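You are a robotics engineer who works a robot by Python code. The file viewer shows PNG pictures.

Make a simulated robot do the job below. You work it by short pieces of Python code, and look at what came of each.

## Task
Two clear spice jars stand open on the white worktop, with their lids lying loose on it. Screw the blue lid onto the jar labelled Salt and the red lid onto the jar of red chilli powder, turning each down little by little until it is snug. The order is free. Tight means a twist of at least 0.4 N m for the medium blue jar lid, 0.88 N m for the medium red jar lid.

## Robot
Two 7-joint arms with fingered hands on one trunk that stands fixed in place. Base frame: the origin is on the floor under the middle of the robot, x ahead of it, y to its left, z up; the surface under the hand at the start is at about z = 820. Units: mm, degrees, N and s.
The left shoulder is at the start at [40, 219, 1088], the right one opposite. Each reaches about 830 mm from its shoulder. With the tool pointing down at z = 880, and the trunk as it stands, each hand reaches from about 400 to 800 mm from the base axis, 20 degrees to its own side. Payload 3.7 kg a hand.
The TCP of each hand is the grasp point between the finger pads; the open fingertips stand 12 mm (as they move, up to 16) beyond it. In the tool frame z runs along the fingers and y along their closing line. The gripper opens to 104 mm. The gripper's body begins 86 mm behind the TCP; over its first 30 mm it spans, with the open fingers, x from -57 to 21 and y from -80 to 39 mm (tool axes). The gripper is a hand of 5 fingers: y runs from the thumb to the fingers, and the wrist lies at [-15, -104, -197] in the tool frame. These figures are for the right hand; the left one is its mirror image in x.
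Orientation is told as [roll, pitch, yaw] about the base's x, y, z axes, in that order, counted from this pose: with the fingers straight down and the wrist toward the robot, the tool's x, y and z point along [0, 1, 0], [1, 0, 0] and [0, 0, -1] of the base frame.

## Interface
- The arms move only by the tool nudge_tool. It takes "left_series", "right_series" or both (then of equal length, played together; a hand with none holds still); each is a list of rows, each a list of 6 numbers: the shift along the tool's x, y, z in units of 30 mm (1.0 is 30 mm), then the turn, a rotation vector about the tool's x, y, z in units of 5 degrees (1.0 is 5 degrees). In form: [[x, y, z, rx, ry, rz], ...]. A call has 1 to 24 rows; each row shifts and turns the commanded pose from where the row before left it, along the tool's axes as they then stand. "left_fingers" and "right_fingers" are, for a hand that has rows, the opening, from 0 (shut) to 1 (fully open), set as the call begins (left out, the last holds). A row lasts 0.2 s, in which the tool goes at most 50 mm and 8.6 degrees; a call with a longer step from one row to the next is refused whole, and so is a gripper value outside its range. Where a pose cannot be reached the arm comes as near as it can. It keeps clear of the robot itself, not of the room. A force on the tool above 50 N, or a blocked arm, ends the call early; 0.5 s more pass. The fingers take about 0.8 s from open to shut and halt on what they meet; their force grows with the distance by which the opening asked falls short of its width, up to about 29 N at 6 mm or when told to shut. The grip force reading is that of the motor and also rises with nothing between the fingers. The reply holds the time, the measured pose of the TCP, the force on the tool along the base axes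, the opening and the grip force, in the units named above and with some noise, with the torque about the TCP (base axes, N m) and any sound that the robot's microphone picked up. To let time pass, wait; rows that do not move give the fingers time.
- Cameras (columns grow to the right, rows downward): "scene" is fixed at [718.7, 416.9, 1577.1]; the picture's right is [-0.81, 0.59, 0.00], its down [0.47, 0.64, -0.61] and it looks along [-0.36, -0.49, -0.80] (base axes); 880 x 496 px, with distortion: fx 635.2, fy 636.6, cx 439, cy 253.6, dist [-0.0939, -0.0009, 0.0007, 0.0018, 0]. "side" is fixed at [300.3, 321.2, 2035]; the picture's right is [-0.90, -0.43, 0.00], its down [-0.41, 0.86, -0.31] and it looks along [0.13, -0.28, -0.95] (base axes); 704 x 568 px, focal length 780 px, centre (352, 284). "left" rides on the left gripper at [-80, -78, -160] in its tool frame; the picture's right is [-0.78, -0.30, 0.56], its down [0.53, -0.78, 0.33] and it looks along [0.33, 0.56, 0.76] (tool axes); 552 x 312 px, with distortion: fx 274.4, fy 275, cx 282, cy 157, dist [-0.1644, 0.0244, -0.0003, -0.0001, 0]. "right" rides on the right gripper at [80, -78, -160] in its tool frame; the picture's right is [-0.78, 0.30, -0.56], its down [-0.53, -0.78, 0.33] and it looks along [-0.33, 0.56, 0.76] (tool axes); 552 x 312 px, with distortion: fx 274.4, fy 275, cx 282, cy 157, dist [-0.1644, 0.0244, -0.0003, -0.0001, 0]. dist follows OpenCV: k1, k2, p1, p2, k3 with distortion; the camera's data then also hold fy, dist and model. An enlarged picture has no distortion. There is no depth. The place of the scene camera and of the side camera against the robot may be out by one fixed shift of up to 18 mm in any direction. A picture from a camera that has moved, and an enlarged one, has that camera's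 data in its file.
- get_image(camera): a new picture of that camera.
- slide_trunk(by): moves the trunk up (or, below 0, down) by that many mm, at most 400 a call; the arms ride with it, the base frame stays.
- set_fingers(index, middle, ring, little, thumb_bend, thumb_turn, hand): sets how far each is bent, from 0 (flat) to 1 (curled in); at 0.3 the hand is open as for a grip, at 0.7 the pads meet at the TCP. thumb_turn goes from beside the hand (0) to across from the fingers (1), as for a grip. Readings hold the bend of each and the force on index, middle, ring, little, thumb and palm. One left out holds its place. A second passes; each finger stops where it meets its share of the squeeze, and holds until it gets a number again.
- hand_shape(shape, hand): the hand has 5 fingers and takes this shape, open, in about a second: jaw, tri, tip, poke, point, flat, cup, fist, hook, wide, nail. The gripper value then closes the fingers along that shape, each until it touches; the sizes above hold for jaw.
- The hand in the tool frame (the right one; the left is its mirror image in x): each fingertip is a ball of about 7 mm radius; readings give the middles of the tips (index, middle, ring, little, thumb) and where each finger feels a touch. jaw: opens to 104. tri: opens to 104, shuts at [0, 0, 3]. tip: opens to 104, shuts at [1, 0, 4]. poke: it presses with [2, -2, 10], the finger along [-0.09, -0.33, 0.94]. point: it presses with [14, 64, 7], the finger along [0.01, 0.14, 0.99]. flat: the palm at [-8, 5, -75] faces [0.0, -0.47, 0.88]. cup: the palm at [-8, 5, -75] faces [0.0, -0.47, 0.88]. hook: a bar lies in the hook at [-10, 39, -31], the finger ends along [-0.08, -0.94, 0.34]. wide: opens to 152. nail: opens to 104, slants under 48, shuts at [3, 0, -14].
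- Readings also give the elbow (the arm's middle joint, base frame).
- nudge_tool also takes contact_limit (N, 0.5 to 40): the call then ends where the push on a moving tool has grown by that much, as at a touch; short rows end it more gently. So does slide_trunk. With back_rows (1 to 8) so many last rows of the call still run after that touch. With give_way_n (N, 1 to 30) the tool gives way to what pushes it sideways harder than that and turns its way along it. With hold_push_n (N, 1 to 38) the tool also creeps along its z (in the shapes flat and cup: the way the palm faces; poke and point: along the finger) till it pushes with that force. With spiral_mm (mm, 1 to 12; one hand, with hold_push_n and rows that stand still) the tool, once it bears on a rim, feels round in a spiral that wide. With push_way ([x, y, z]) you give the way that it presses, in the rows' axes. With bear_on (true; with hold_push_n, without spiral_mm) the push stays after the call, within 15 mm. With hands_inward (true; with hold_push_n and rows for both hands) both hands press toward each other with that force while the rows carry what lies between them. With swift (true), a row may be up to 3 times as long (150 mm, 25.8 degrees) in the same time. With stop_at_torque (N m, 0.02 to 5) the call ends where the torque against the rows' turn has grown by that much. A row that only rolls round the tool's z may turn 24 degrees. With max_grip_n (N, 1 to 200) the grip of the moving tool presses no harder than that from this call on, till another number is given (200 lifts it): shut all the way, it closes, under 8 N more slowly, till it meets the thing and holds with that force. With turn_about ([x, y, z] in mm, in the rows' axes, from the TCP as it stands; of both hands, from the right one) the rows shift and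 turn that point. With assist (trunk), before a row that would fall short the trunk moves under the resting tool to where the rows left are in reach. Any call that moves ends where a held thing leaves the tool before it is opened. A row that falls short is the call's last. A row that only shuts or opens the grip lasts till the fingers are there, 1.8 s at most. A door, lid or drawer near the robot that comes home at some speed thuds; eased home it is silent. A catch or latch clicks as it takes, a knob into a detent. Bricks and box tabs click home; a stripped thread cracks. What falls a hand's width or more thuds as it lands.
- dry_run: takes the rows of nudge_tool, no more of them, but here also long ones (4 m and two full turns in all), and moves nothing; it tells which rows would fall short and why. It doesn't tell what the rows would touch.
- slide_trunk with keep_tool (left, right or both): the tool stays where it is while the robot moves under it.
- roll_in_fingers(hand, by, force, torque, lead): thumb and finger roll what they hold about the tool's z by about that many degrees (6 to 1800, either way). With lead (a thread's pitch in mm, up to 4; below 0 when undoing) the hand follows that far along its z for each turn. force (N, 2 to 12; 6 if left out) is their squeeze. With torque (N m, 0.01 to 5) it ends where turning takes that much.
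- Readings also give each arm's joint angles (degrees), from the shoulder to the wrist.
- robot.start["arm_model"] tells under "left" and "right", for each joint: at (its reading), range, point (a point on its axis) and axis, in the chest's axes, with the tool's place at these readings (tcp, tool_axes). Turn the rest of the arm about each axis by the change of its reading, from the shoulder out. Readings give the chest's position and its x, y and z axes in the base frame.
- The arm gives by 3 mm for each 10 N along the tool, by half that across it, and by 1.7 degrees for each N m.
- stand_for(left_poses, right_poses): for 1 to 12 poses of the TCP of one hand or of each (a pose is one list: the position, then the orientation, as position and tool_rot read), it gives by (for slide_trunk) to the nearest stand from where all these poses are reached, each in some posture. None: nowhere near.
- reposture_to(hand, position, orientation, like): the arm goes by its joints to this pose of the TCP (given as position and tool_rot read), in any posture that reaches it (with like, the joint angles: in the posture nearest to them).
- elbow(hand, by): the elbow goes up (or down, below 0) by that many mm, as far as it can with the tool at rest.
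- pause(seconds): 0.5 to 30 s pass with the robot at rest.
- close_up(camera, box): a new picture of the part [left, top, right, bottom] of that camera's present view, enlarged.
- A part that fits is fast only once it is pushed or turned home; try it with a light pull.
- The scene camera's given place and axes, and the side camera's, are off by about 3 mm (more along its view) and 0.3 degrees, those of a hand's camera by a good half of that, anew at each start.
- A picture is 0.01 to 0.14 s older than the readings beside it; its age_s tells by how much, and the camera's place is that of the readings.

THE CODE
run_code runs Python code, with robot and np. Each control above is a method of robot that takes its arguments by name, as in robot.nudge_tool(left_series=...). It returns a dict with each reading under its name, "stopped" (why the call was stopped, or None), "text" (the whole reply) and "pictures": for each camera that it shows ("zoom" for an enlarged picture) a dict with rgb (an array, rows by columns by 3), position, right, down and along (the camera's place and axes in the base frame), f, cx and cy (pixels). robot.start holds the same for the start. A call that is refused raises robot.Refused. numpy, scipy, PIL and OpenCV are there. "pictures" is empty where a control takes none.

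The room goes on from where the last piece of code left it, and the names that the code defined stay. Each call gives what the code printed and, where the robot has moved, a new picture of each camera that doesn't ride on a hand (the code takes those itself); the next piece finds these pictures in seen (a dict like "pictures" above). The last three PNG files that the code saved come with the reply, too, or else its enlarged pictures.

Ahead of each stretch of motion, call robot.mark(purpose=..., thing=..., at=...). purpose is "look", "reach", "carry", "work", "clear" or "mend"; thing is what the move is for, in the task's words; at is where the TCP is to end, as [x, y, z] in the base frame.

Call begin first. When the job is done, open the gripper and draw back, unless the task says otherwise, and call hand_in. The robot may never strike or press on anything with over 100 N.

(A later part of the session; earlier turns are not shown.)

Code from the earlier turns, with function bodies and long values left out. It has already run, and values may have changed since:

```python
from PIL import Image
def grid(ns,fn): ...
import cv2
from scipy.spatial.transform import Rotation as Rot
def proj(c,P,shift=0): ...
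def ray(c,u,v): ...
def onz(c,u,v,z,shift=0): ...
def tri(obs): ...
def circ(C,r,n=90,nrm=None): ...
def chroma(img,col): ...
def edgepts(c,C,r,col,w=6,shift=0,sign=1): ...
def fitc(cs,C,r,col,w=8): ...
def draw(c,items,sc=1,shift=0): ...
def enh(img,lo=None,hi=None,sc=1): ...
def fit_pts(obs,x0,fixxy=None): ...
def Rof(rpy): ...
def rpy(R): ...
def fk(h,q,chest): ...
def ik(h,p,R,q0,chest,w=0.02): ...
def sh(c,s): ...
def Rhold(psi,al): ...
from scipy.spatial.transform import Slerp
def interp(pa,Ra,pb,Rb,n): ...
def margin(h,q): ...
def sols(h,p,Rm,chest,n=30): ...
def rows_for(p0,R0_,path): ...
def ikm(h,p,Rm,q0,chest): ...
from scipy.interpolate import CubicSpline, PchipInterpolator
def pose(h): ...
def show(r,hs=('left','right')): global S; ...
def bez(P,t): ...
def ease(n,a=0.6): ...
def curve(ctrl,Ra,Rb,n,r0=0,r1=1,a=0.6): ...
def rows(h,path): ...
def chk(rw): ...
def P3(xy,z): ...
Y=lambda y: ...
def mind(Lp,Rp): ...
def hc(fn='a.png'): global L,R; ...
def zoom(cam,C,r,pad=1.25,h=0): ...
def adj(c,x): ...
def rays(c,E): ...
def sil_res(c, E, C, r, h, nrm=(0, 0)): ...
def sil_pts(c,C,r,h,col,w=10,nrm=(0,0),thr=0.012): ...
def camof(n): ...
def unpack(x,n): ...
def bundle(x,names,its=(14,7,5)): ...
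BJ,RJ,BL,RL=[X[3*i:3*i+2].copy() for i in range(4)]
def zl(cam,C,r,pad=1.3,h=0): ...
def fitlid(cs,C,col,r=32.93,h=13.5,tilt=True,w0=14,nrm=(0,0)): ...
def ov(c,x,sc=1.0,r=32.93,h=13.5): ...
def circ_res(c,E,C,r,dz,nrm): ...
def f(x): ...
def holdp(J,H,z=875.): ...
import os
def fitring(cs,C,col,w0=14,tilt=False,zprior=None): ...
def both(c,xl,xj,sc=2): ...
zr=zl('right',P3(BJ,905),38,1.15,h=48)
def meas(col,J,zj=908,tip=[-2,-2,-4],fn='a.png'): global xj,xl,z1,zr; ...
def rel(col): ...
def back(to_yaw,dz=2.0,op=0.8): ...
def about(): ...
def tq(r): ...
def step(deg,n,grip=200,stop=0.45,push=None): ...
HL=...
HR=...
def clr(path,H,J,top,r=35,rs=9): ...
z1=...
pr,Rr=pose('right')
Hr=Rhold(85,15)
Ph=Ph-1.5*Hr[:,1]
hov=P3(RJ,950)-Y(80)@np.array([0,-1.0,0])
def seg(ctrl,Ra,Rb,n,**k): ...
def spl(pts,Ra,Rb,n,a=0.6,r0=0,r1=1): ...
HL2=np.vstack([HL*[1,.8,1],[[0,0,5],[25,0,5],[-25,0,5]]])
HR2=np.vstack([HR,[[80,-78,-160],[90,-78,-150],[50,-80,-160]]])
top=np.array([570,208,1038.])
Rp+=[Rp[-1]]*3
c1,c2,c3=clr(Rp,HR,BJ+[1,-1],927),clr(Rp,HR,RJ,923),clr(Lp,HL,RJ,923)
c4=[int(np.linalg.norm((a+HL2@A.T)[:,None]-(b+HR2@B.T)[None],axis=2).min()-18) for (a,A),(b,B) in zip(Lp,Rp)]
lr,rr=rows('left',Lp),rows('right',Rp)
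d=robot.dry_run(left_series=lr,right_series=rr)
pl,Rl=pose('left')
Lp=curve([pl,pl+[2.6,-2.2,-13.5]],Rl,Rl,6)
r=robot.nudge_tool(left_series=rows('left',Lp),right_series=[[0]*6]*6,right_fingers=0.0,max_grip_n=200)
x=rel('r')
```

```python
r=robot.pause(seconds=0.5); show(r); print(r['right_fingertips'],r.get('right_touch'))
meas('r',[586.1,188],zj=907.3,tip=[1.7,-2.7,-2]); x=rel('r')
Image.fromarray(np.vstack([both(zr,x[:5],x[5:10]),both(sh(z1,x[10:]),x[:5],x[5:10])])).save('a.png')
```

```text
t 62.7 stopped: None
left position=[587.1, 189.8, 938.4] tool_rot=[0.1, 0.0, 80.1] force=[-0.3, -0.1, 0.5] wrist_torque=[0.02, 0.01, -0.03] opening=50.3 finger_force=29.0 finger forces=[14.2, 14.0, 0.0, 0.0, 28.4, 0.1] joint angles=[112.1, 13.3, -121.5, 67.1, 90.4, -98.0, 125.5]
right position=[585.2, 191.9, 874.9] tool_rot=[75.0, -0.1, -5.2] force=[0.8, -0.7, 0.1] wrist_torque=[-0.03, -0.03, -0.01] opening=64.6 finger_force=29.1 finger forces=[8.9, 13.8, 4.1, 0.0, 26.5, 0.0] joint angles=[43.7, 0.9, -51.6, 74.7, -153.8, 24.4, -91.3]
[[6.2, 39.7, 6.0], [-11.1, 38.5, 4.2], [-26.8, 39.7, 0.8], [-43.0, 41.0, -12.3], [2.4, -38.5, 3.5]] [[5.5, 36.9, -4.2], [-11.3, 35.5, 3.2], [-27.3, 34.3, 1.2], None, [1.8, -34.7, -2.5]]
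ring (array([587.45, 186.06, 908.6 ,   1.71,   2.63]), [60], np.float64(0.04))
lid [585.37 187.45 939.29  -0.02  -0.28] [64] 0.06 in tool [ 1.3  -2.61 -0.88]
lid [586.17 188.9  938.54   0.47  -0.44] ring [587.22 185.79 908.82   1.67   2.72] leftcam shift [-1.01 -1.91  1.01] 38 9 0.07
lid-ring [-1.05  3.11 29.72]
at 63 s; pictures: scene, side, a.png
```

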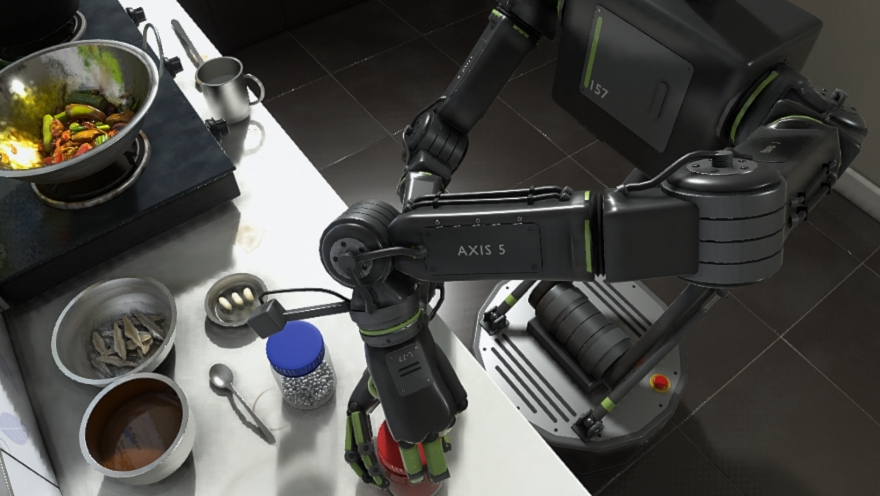

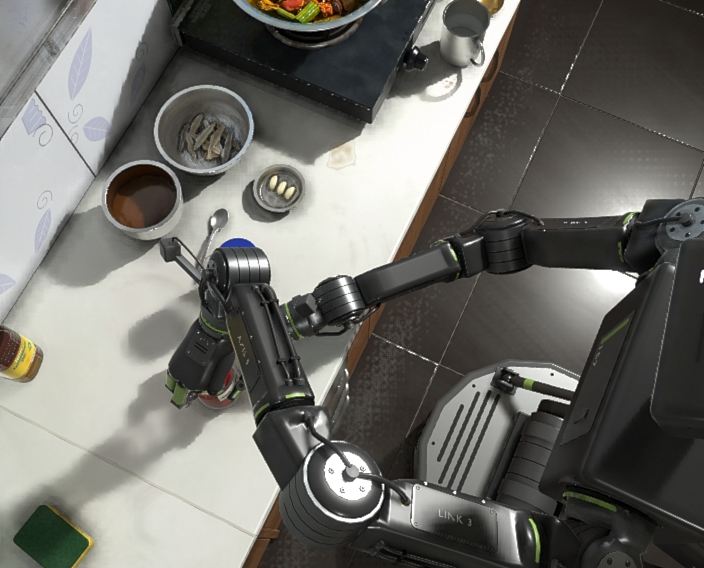

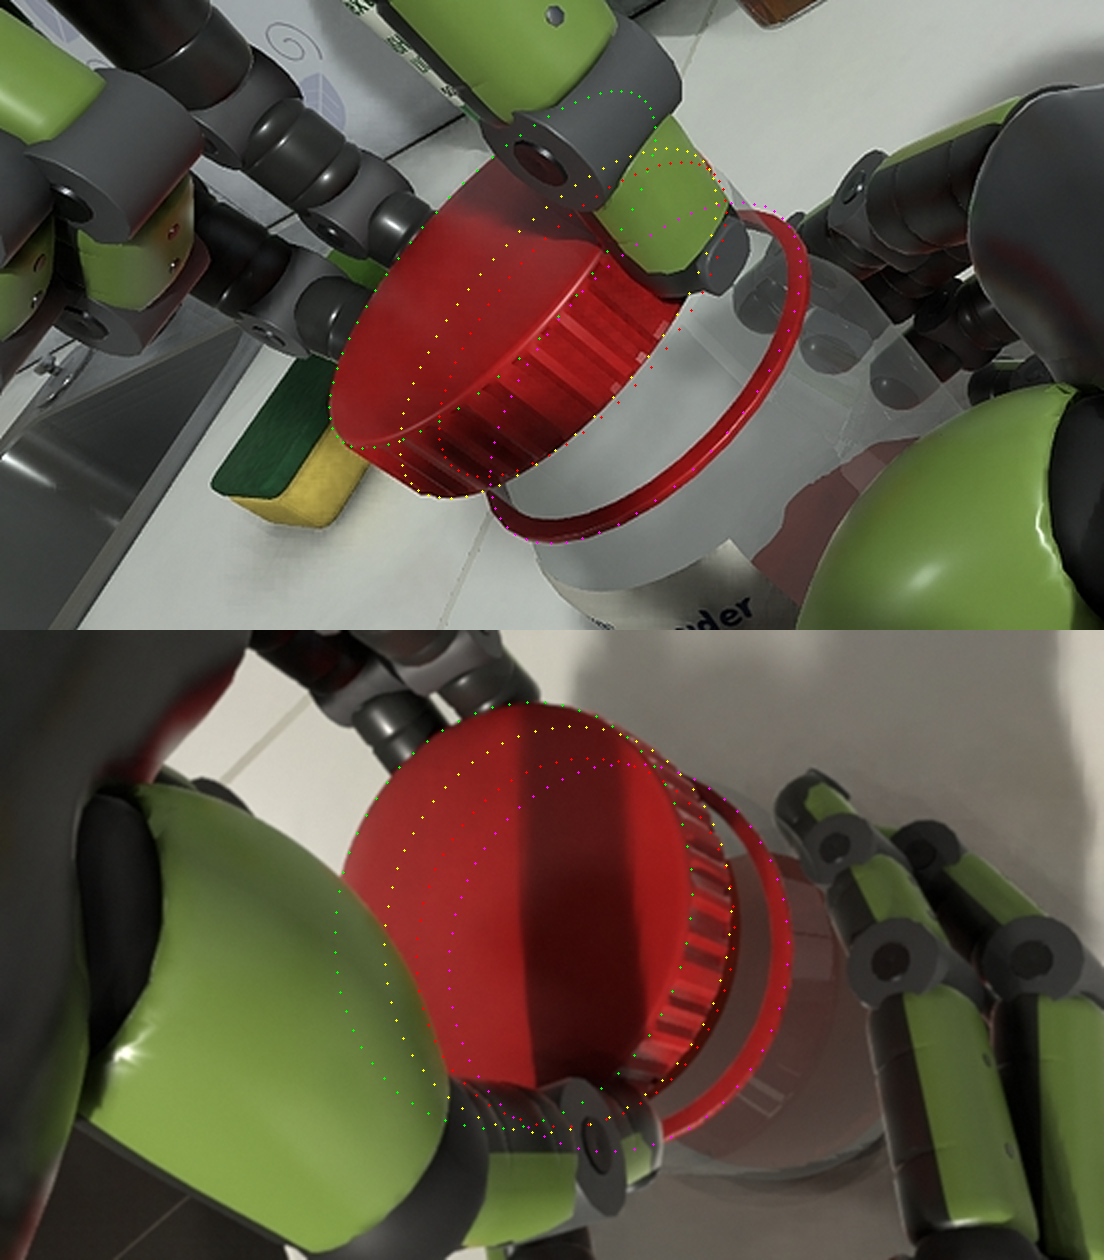

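```python
pr,Rr=pose('right'); pl,Rl=pose('left')
Q=Rot.from_rotvec(np.radians([-1.7,-2.65,0])).as_matrix(); piv=np.array([583.4+29,188.6-19,820.5])
Rp=curve([pr,piv+Q@(pr-piv)],Rr,Q@Rr,4)
Lp=curve([pl,pl+[-2.2,0.2,-1.5]],Rl,Rl,4)
r=robot.nudge_tool(left_series=rows('left',Lp),right_series=rows('right',Rp)); show(r)
meas('r',[583.4,188.6],zj=907,tip=[1.3,-2.6,-1]); x=rel('r')
Image.fromarray(np.vstack([both(zr,x[:5],x[5:10]),both(sh(z1,x[10:]),x[:5],x[5:10])])).save('a.png')
```

```text
t 64.0 stopped: None
left position=[585.5, 189.6, 935.3] tool_rot=[0.1, 0.0, 80.1] force=[-0.3, -0.1, 0.5] wrist_torque=[-0.03, 0.02, 0.03] opening=50.3 finger_force=28.6 finger forces=[14.2, 14.0, 0.1, 0.0, 28.4, 0.1] joint angles=[112.0, 13.6, -121.5, 67.8, 90.3, -97.9, 126.0]
right position=[583.3, 193.5, 872.6] tool_rot=[73.9, -2.5, -5.1] force=[-0.8, 1.1, 2.6] wrist_torque=[-0.06, 0.03, 0.01] opening=63.7 finger_force=29.4 finger forces=[8.0, 14.0, 4.1, 0.0, 26.7, 0.1] joint angles=[43.1, 0.7, -51.6, 75.1, -156.5, 24.0, -92.0]
  >> left joints allow a turn about the tool's z of: [190.0, -40.0]
  >> right joints allow a turn about the tool's z of: [110.0, -70.0]
ring (array([583.71, 187.94, 907.86,  -0.02,  -0.08]), [56], np.float64(0.04))
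lid [584.03 187.72 937.52   0.3   -0.24] [62] 0.03 in tool [ 1.13 -2.1  -2.21]
lid [584.05 187.73 937.5    0.34  -0.2 ] ring [583.69 187.94 907.86  -0.02  -0.03] leftcam shift [-2.45 -0.56 -3.09] 36 0 0.06
lid-ring [ 0.35 -0.21 29.64]
at 64 s; pictures: scene, side, a.png
```

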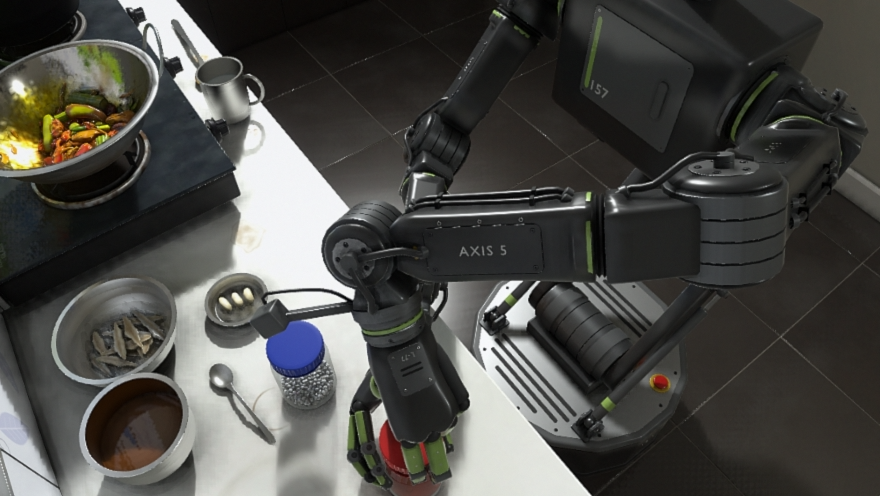

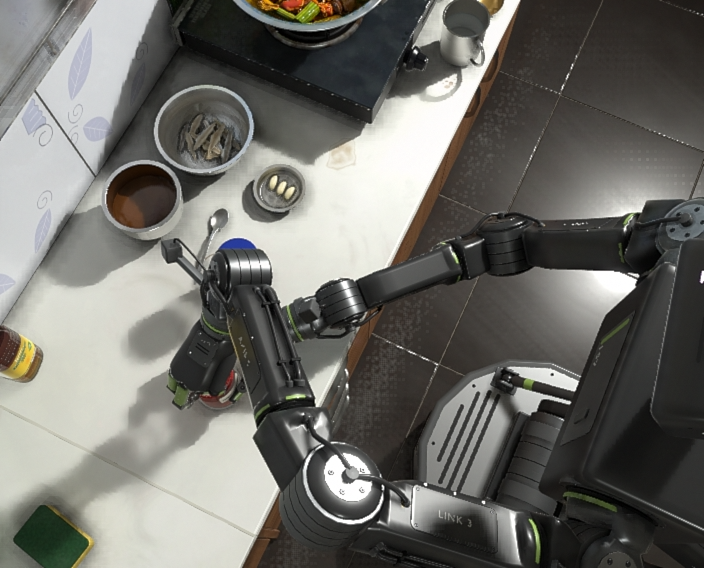

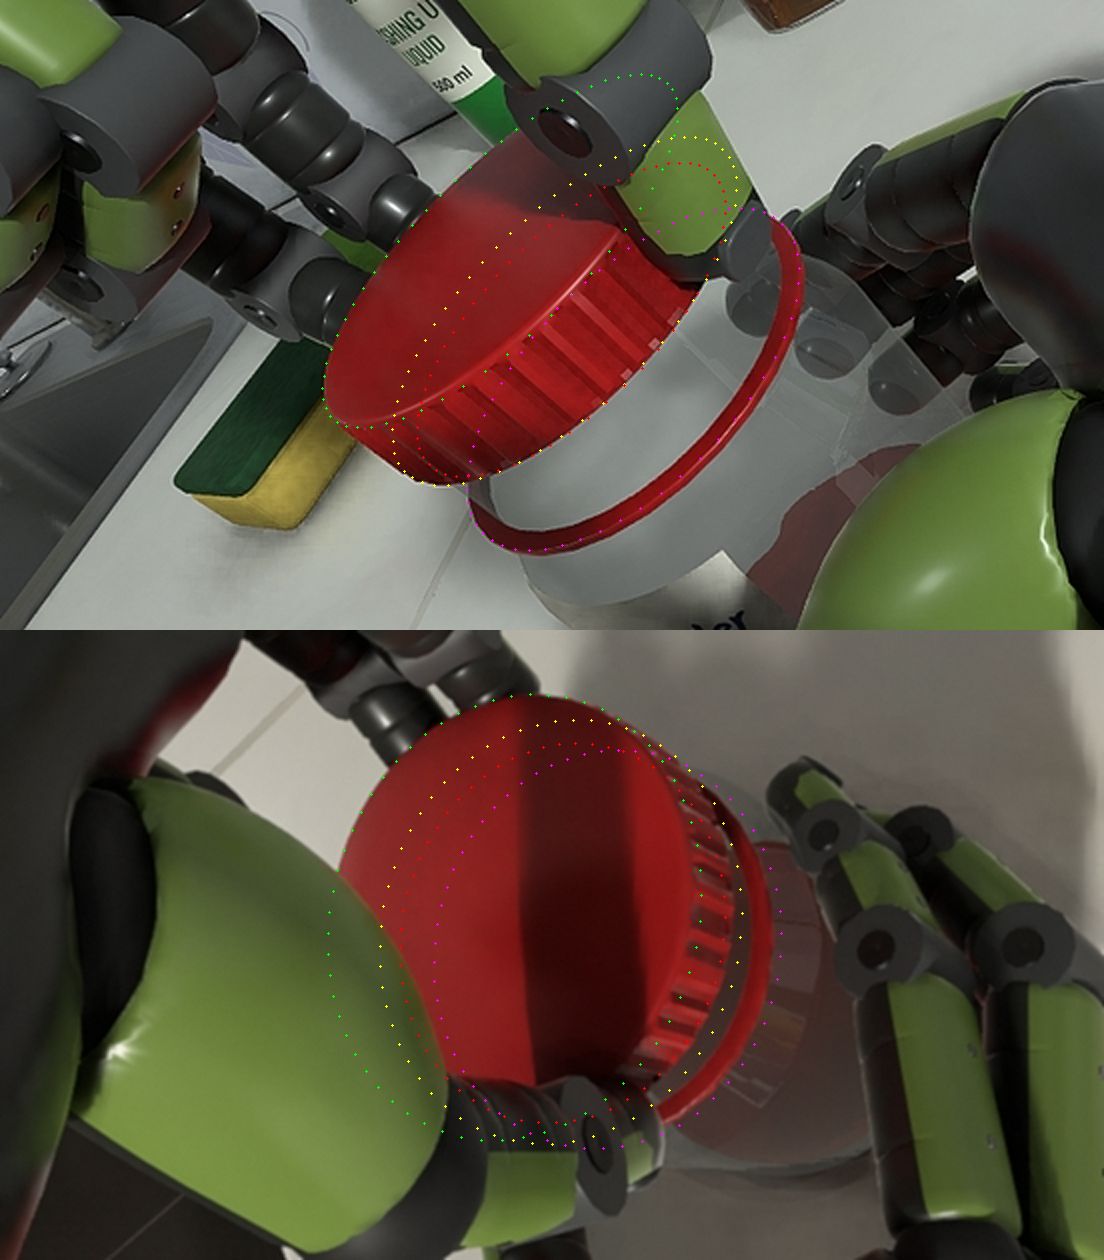

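```python
pl,Rl=pose('left'); Rt=Y(80.1)
p1=pl+[-0.6,-0.2,-1.5]
Lp=[(p1+[0,0,-2*i],Rt) for i in range(0,8)]
r=robot.nudge_tool(left_series=rows('left',Lp),contact_limit=4); show(r); print(r['left_fingertips'],r.get('left_touch'))
meas('r',[583.7,188],zj=907.8,tip=[1.1,-2.1,-2.2])
```

```text
t 66.0 stopped: stopped in row 8 (left hand): the force on the tool changed by as much as was asked; the commanded pose now lies on the row's line, as far along as the tool got
left position=[583.8, 189.8, 925.9] tool_rot=[0.1, -0.1, 80.1] force=[0.1, -0.2, 1.1] wrist_torque=[0.01, 0.0, -0.01] opening=50.2 finger_force=29.0 finger forces=[14.3, 13.9, 0.0, 0.0, 28.9, 0.1] joint angles=[111.1, 13.7, -121.4, 68.3, 89.6, -97.5, 126.9]
right position=[583.4, 193.4, 872.9] tool_rot=[73.8, -2.4, -4.9] force=[0.5, 0.6, 1.3] wrist_torque=[-0.02, 0.08, 0.01] opening=63.1 finger_force=29.4 finger forces=[7.6, 14.3, 4.6, 0.1, 26.9, 0.0] joint angles=[43.2, 0.7, -51.6, 75.0, -156.3, 24.0, -92.0]
  >> left joints allow a turn about the tool's z of: [200.0, -40.0]
  >> stopped in row 8 (left hand): the force on the tool changed by as much as was asked; the commanded pose now lies on the row's line, as far along as the tool got
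[[-9.4, 35.4, 4.4], [9.0, 36.0, 3.6], [25.4, -4.9, -65.0], [37.5, -6.2, -71.0], [-1.8, -37.4, 2.9]] [[-7.9, 31.5, 4.2], [8.6, 32.0, 3.8], None, None, [0.1, -31.7, 1.7]]
ring (array([584.25, 188.66, 907.06,   0.02,   0.43]), [44], np.float64(0.03))
lid [582.58 185.97 929.63   0.06  -0.38] [62] 0.04 in tool [ 0.55 -3.98 -3.74]
at 66 s; pictures: scene, side, a.png
```

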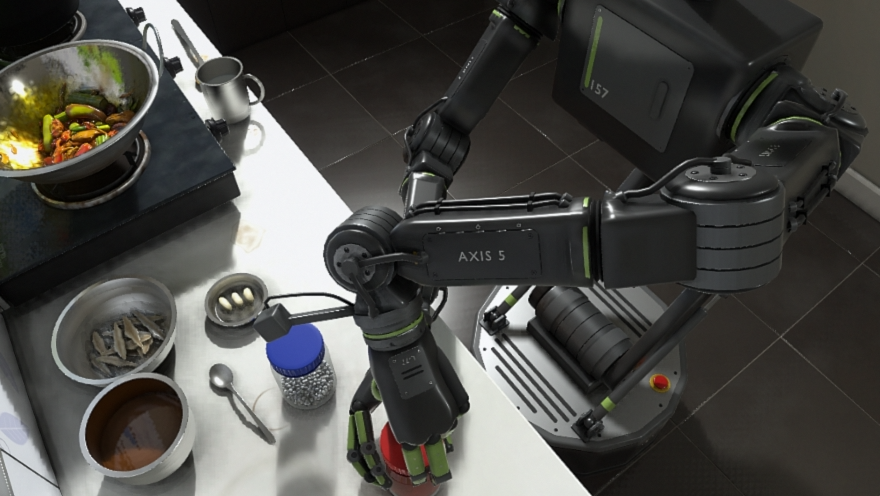

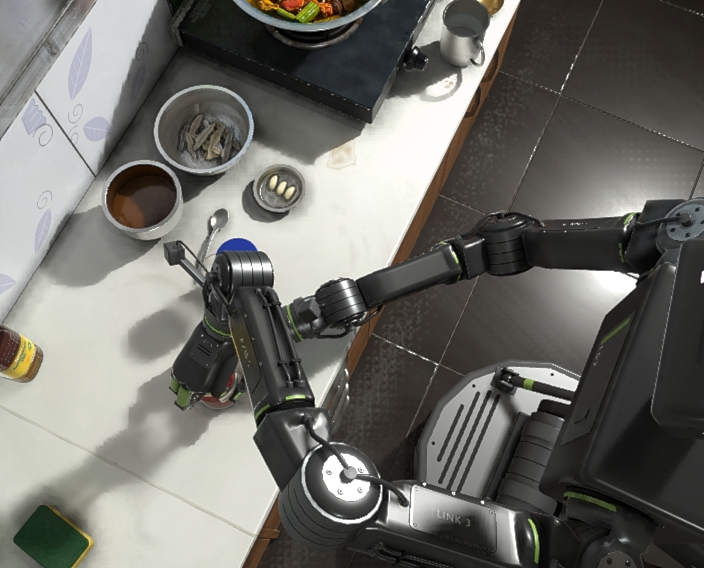

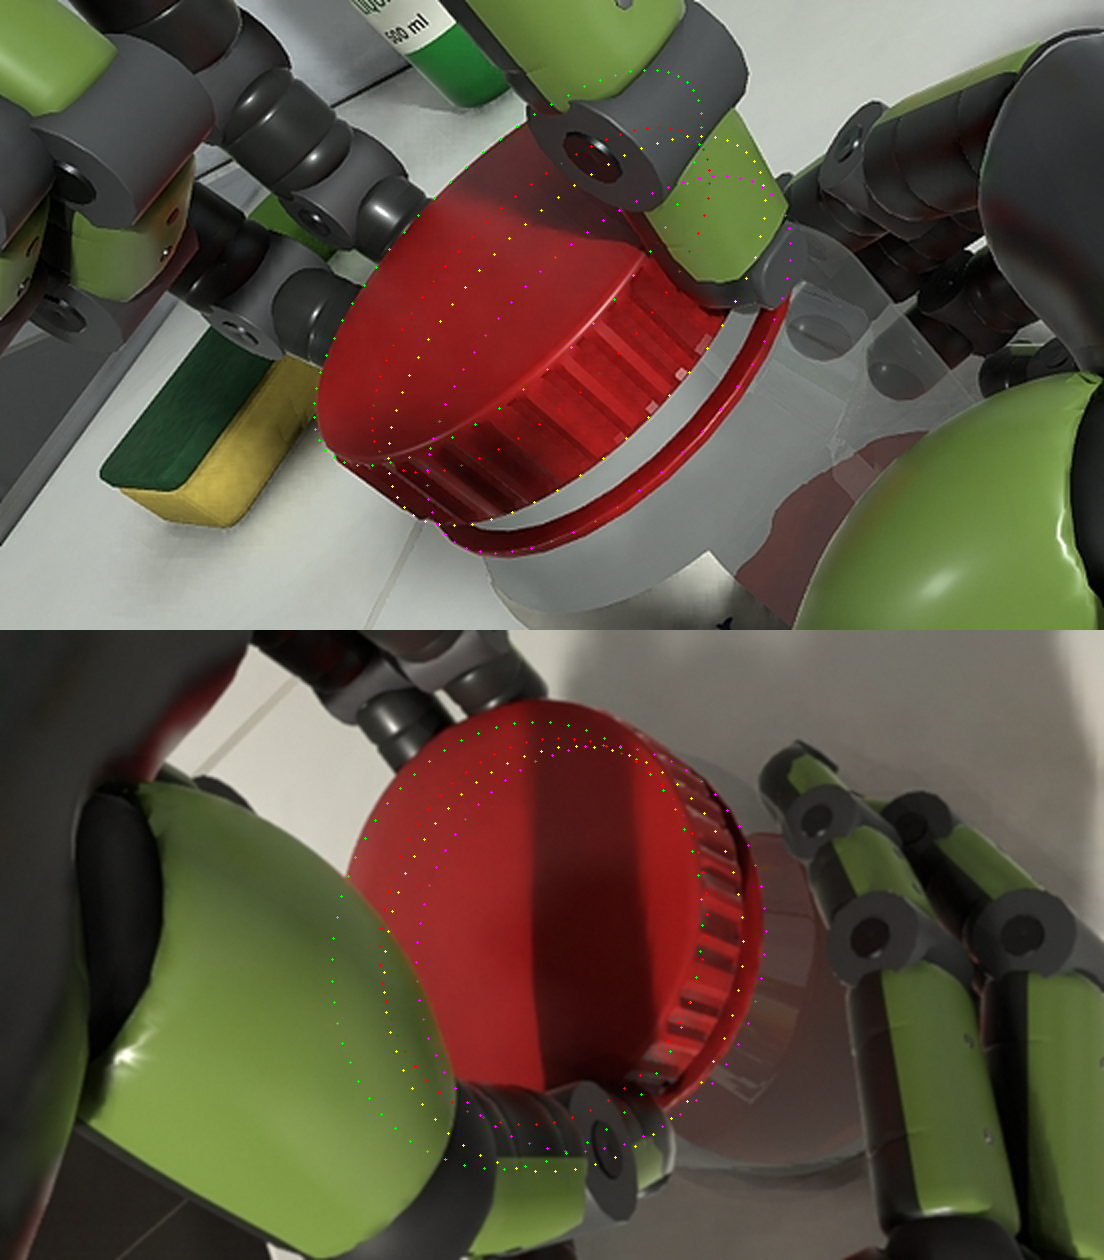

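```python
pl,Rl=pose('left'); AX=(pl+Rl@[0.6,0.1,0])[:2]; print(AX)
robot.mark(purpose='work',thing='red lid',at=[584,190,922])
r=robot.nudge_tool(left_series=[[0,0,0,0,0,1.6]]*21,hold_push_n=4,stop_at_torque=0.3,turn_about=about()); show(r); print(r['left_fingertips'],r.get('left_touch'),tq(r))
meas('r',[583.7,188],zj=907.8,tip=[0,0,-2.5])
```

```text
[583.23 190.  ]
t 70.7 stopped: None
left position=[581.8, 189.4, 923.7] tool_rot=[-0.3, -0.4, -87.8] force=[-1.8, -0.1, 3.5] wrist_torque=[-0.02, -0.01, 0.06] opening=49.8 finger_force=29.2 finger forces=[14.5, 15.2, 0.0, 0.0, 29.0, 0.0] joint angles=[92.7, 34.3, -87.9, 55.4, 124.3, -79.6, -68.6]
right position=[583.1, 193.6, 874.5] tool_rot=[73.8, -2.3, -5.1] force=[2.3, 1.5, 2.3] wrist_torque=[-0.03, 0.16, -0.06] opening=63.0 finger_force=29.8 finger forces=[7.9, 15.1, 5.0, 0.1, 26.4, 0.0] joint angles=[43.2, 0.6, -51.5, 74.9, -156.4, 24.2, -91.9]
  >> left joints allow a turn about the tool's z of: [30.0, -210.0]
[[-9.4, 35.4, 4.4], [7.8, 36.4, 4.3], [25.4, -4.9, -65.0], [37.5, -6.2, -71.0], [-0.6, -37.2, 3.7]] [[-8.2, 31.0, 4.6], [7.9, 32.4, 4.2], None, None, [1.1, -32.8, 1.4]] [ 0.06 -0.07]
ring (array([584.69, 188.87, 908.47,   0.06,   0.39]), [47], np.float64(0.03))
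lid [583.12 186.02 929.04  -0.38  -0.43] [61] 0.06 in tool [ 1.16  3.46 -5.32]
at 71 s; pictures: scene, side, a.png
```

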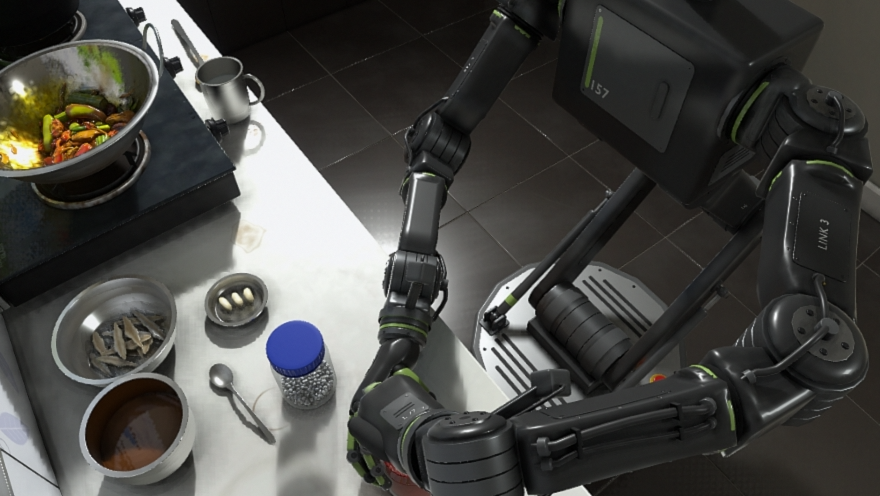

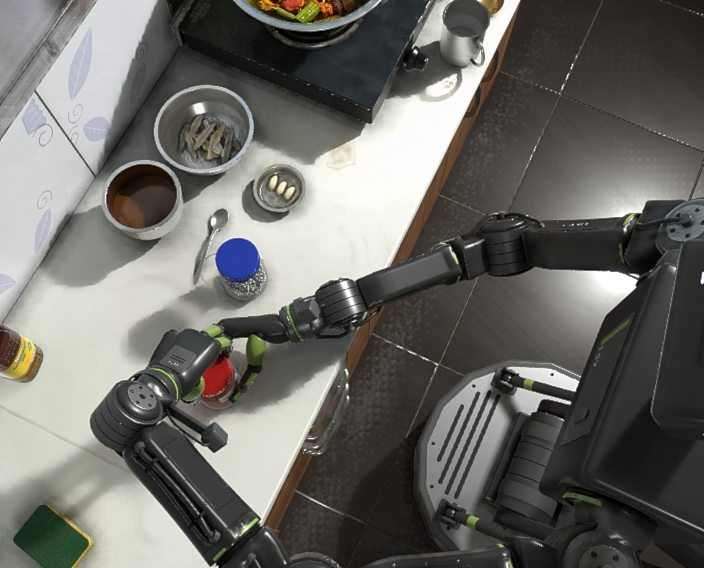

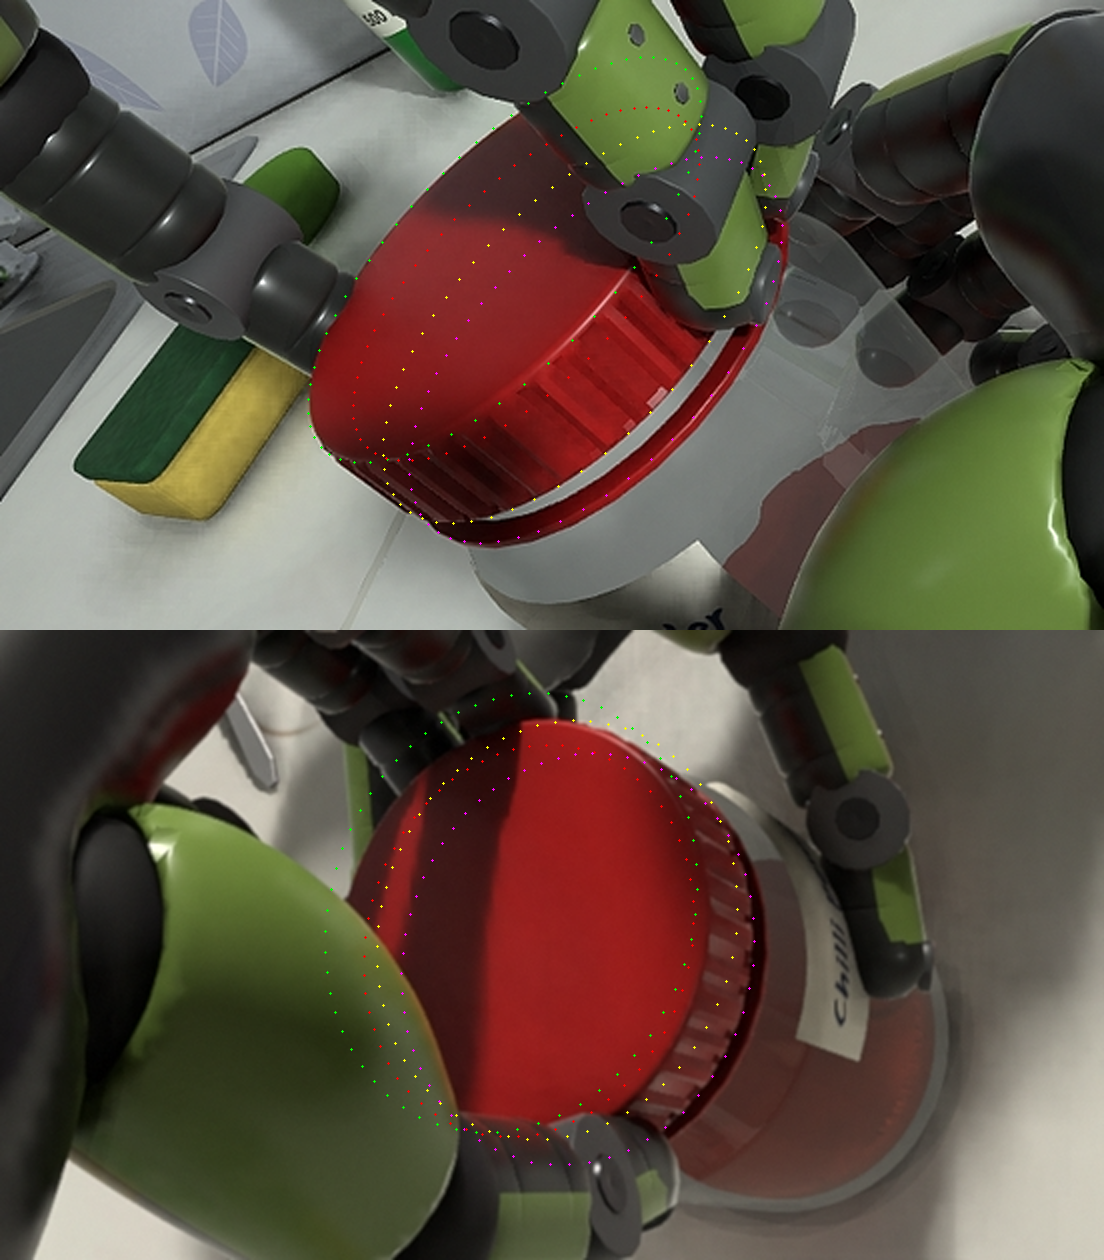

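```python
AX=np.array([583.0,189.8])
r=back(75,dz=2.5)
r=robot.nudge_tool(left_series=[[0]*6]+[[0,0,0,0,0,163/23/5]]*23,left_fingers=0.0,max_grip_n=200,hold_push_n=3,stop_at_torque=0.3,turn_about=about()); show(r); print(r['left_fingertips'],r.get('left_touch'),tq(r))
meas('r',[583.7,188],zj=907.8,tip=[0,0,-2.5])
```

```text
t 74.3 stopped: None
left position=[585.1, 190.3, 924.4] tool_rot=[-0.3, -0.2, 75.0] force=[0.1, 0.4, 0.3] wrist_torque=[0.0, -0.01, 0.0] opening=84.5 finger_force=0.1 finger forces=[0.0, 0.1, 0.0, 0.0, 0.1, 0.0] joint angles=[104.7, 18.7, -108.1, 72.0, 76.6, -103.2, 123.6]
  >> left joints allow a turn about the tool's z of: [190.0, -50.0]
t 79.1 stopped: stopped in row 15 (left hand): the torque grew by the amount asked; the commanded pose is now the measured one
left position=[586.3, 187.2, 921.7] tool_rot=[0.5, -0.5, -9.3] force=[2.0, -1.6, -0.5] wrist_torque=[-0.01, -0.04, 0.22] opening=51.3 finger_force=29.1 finger forces=[15.3, 15.5, 0.0, 0.0, 28.4, 0.0] joint angles=[102.9, 44.4, -101.8, 95.0, 71.4, -59.3, 48.2]
right position=[583.6, 190.7, 873.5] tool_rot=[73.8, -2.5, -5.8] force=[-2.0, 1.5, 2.7] wrist_torque=[-0.08, -0.01, -0.23] opening=63.0 finger_force=29.1 finger forces=[7.0, 14.3, 4.4, 0.1, 28.3, 0.0] joint angles=[42.3, 0.2, -50.4, 75.7, -158.5, 25.0, -91.5]
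  >> left joints allow a turn about the tool's z of: [110.0, -130.0]
  >> stopped in row 15 (left hand): the torque grew by the amount asked; the commanded pose is now the measured one
[[-8.9, 34.0, 4.6], [9.1, 33.0, 4.1], [24.7, -5.4, -64.8], [37.4, -6.3, -70.9], [-0.3, -38.7, 3.1]] [[-8.7, 31.1, 4.2], [6.7, 29.7, 3.8], None, None, [-0.9, -35.4, 2.1]] [ 0.22 -0.23]
ring (array([583.17, 186.39, 910.47,   1.54,  -0.98]), [46], np.float64(0.04))
lid [584.47 187.3  926.14   0.67  -0.67] [67] 0.04 in tool [-0.15 -1.78 -4.46]
at 79 s; pictures: scene, side, a.png
```

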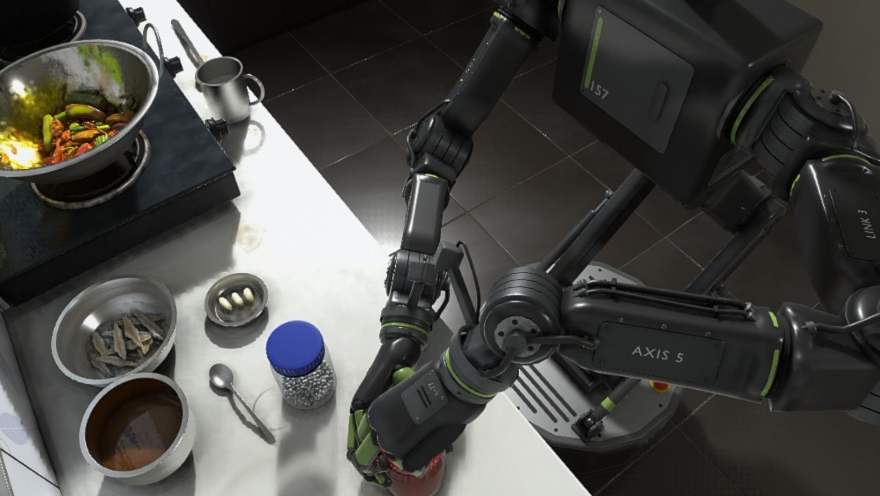

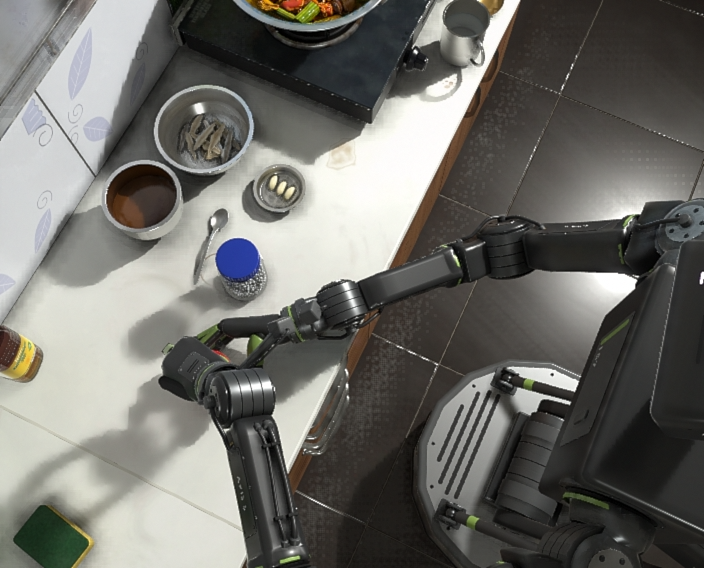

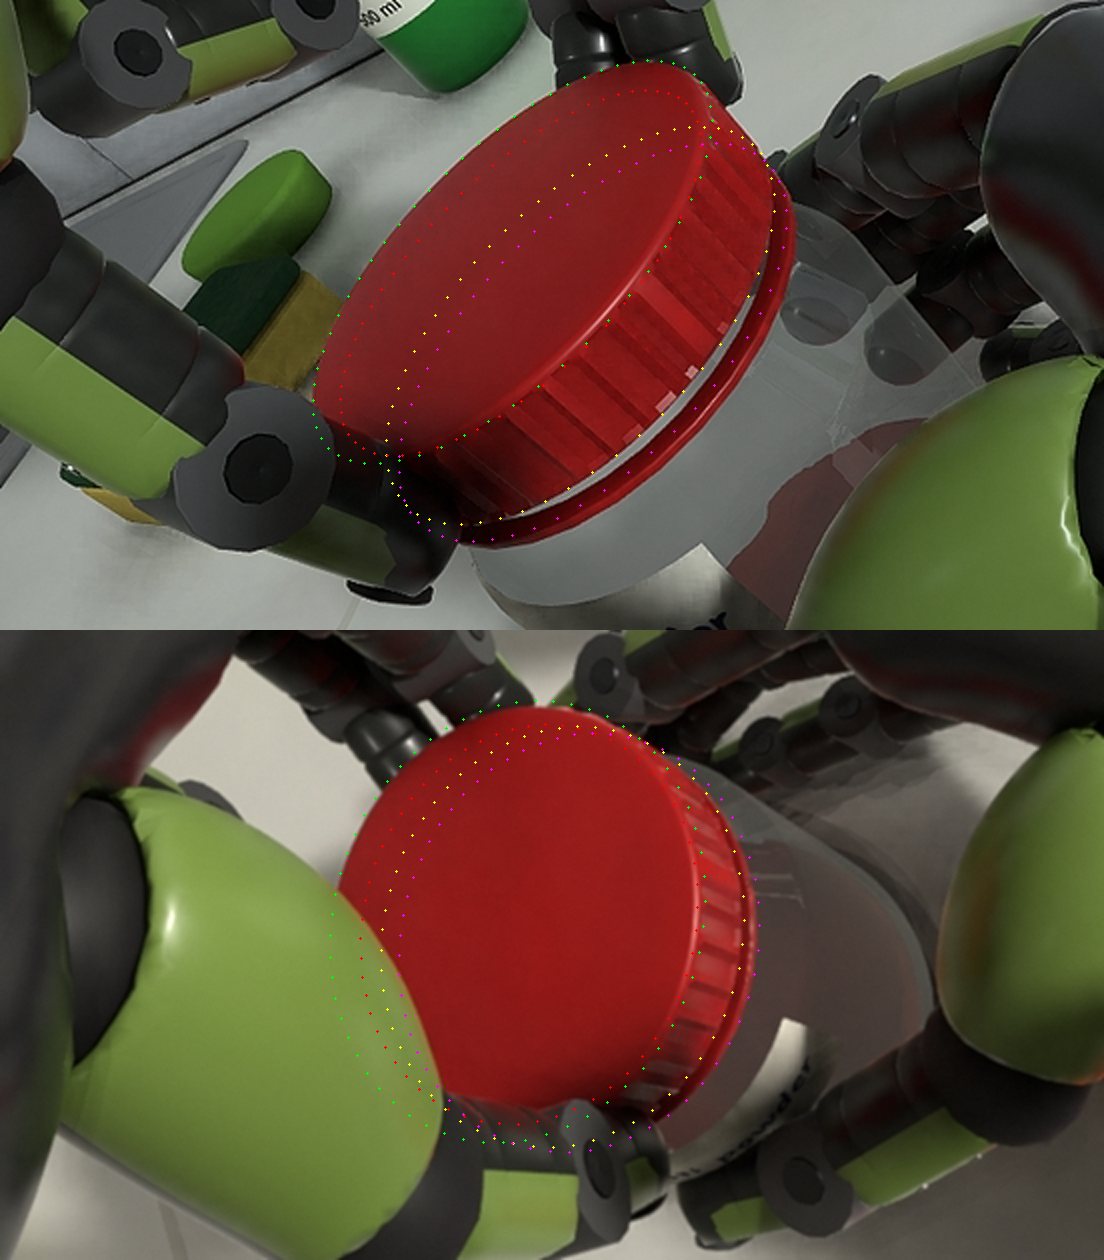

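```python
pl,Rl=pose('left'); AX=(pl+Rl@[0,-2,0])[:2]
last=0.22
for i in range(5):
    r=step(6 if last<0.75 else 4,4,grip=200,stop=0.6)
    t=tq(r); now=(t[0]-t[1])/2
    if r['stopped'] or now>1.03 or now<last+0.03: break
    last=now
print(r['right_finger forces'],r['right_fingertips'],r['left_fingertips'],r.get('left_touch'))
```

```text
80.2 yaw -14.8 ryaw -6.4 z 923.1 tq [ 0.6  -0.56] F [2.7, -0.3, 0.1] ff [17.7, 15.2, 0.0, 0.0, 27.8, 0.0] None
81.3 yaw -20.5 ryaw -6.9 z 922.4 tq [ 0.81 -0.8 ] F [2.8, -1.1, 0.1] ff [16.3, 16.9, 0.0, 0.0, 27.4, 0.0] None
82.5 yaw -24.1 ryaw -7.1 z 922.4 tq [ 1.02 -1.  ] F [2.9, -3.1, 0.1] ff [15.9, 19.3, 0.0, 0.1, 27.9, 0.1] None
83.7 yaw -28.3 ryaw -7.1 z 923.6 tq [ 0.94 -0.91] F [-0.1, -4.1, -0.1] ff [15.6, 18.9, 0.1, 0.0, 28.3, 0.1] None
[6.1, 14.1, 3.4, 0.0, 29.8, 0.0] [[5.6, 38.4, 6.3], [-9.8, 36.9, 2.8], [-27.7, 38.9, 0.0], [-43.0, 41.0, -12.3], [1.0, -38.1, 2.8]] [[-8.5, 34.3, 3.8], [7.6, 34.2, 3.9], [24.7, -5.4, -64.8], [37.4, -6.3, -70.9], [0.1, -38.1, 3.2]] [[-9.1, 30.1, 4.0], [7.7, 29.1, 3.7], None, None, [0.0, -33.8, 2.5]]
at 84 s; pictures: scene, side
```

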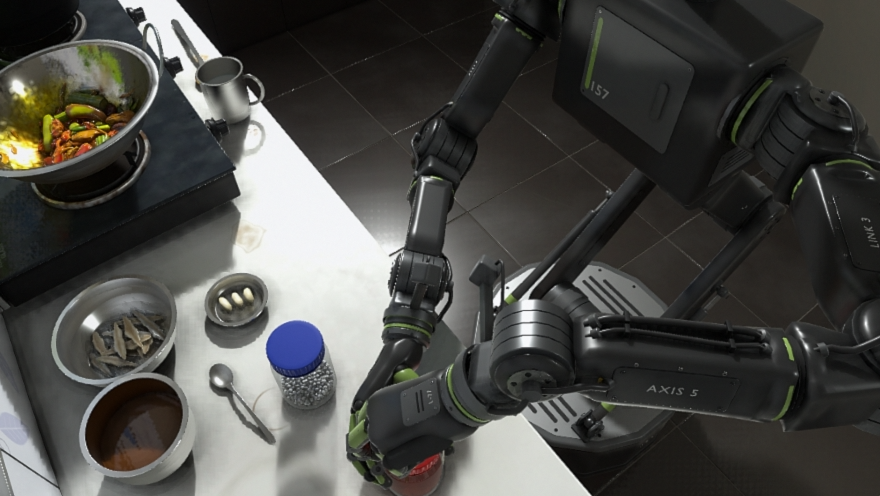

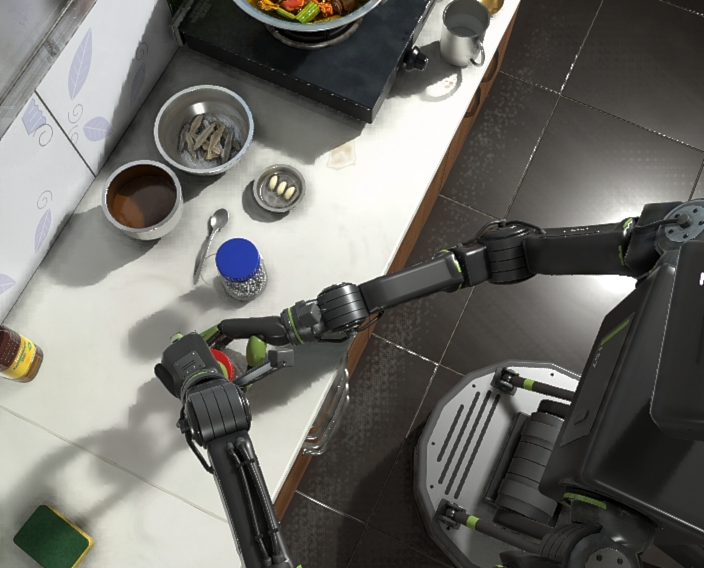

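```python
print([l for l in r['text'].split('\n') if not l.startswith(('left','right'))])
zr_old,z1_old=zr,z1
meas('r',[583.7,188],zj=907.8,tip=[0,0,-2.5]); os.remove('a.png')
Image.fromarray(np.vstack([np.hstack([cv2.resize(c['rgb'],None,fx=1.6,fy=1.6,interpolation=cv2.INTER_CUBIC) for c in p]) for p in [(zr_old,zr),(z1_old,z1)]])).save('b.png')
def unwrap(c,C,r,z0,z1_,a0,a1,n=900,m=120):
    A,Zz=np.meshgrid(np.radians(np.linspace(a0,a1,n)),np.linspace(z1_,z0,m))
    p=proj(c,np.c_[C[0]+r*np.cos(A.ravel()),C[1]+r*np.sin(A.ravel()),Zz.ravel()]).astype(np.float32)
    return cv2.remap(c['rgb'],p[:,0].reshape(m,n)-.5,p[:,1].reshape(m,n)-.5,cv2.INTER_LINEAR)
Image.fromarray(np.vstack([unwrap(c,[584.3,187.3],33.5,880,930,170,300,m=400) for c in (zr_old,zr)])).save('c.png')
```

```text
['time: 83.7', 'trunk travel left (down, up): [-323.0, 148.0]', 'chest position: [2.1, 1.4, 1085.3]', 'chest axes: [[1.0, 0.0001, -0.002], [-0.0001, 1.0, -0.0016], [0.002, 0.0016, 1.0]]']
ring (array([584.19, 185.86, 909.08,  -0.19,  -0.18]), [52], np.float64(0.04))
lid [584.92 186.31 925.82  -0.29   0.04] [78] 0.05 in tool [-2.   -0.36 -2.24]
at 84 s; pictures: b.png, c.png
```

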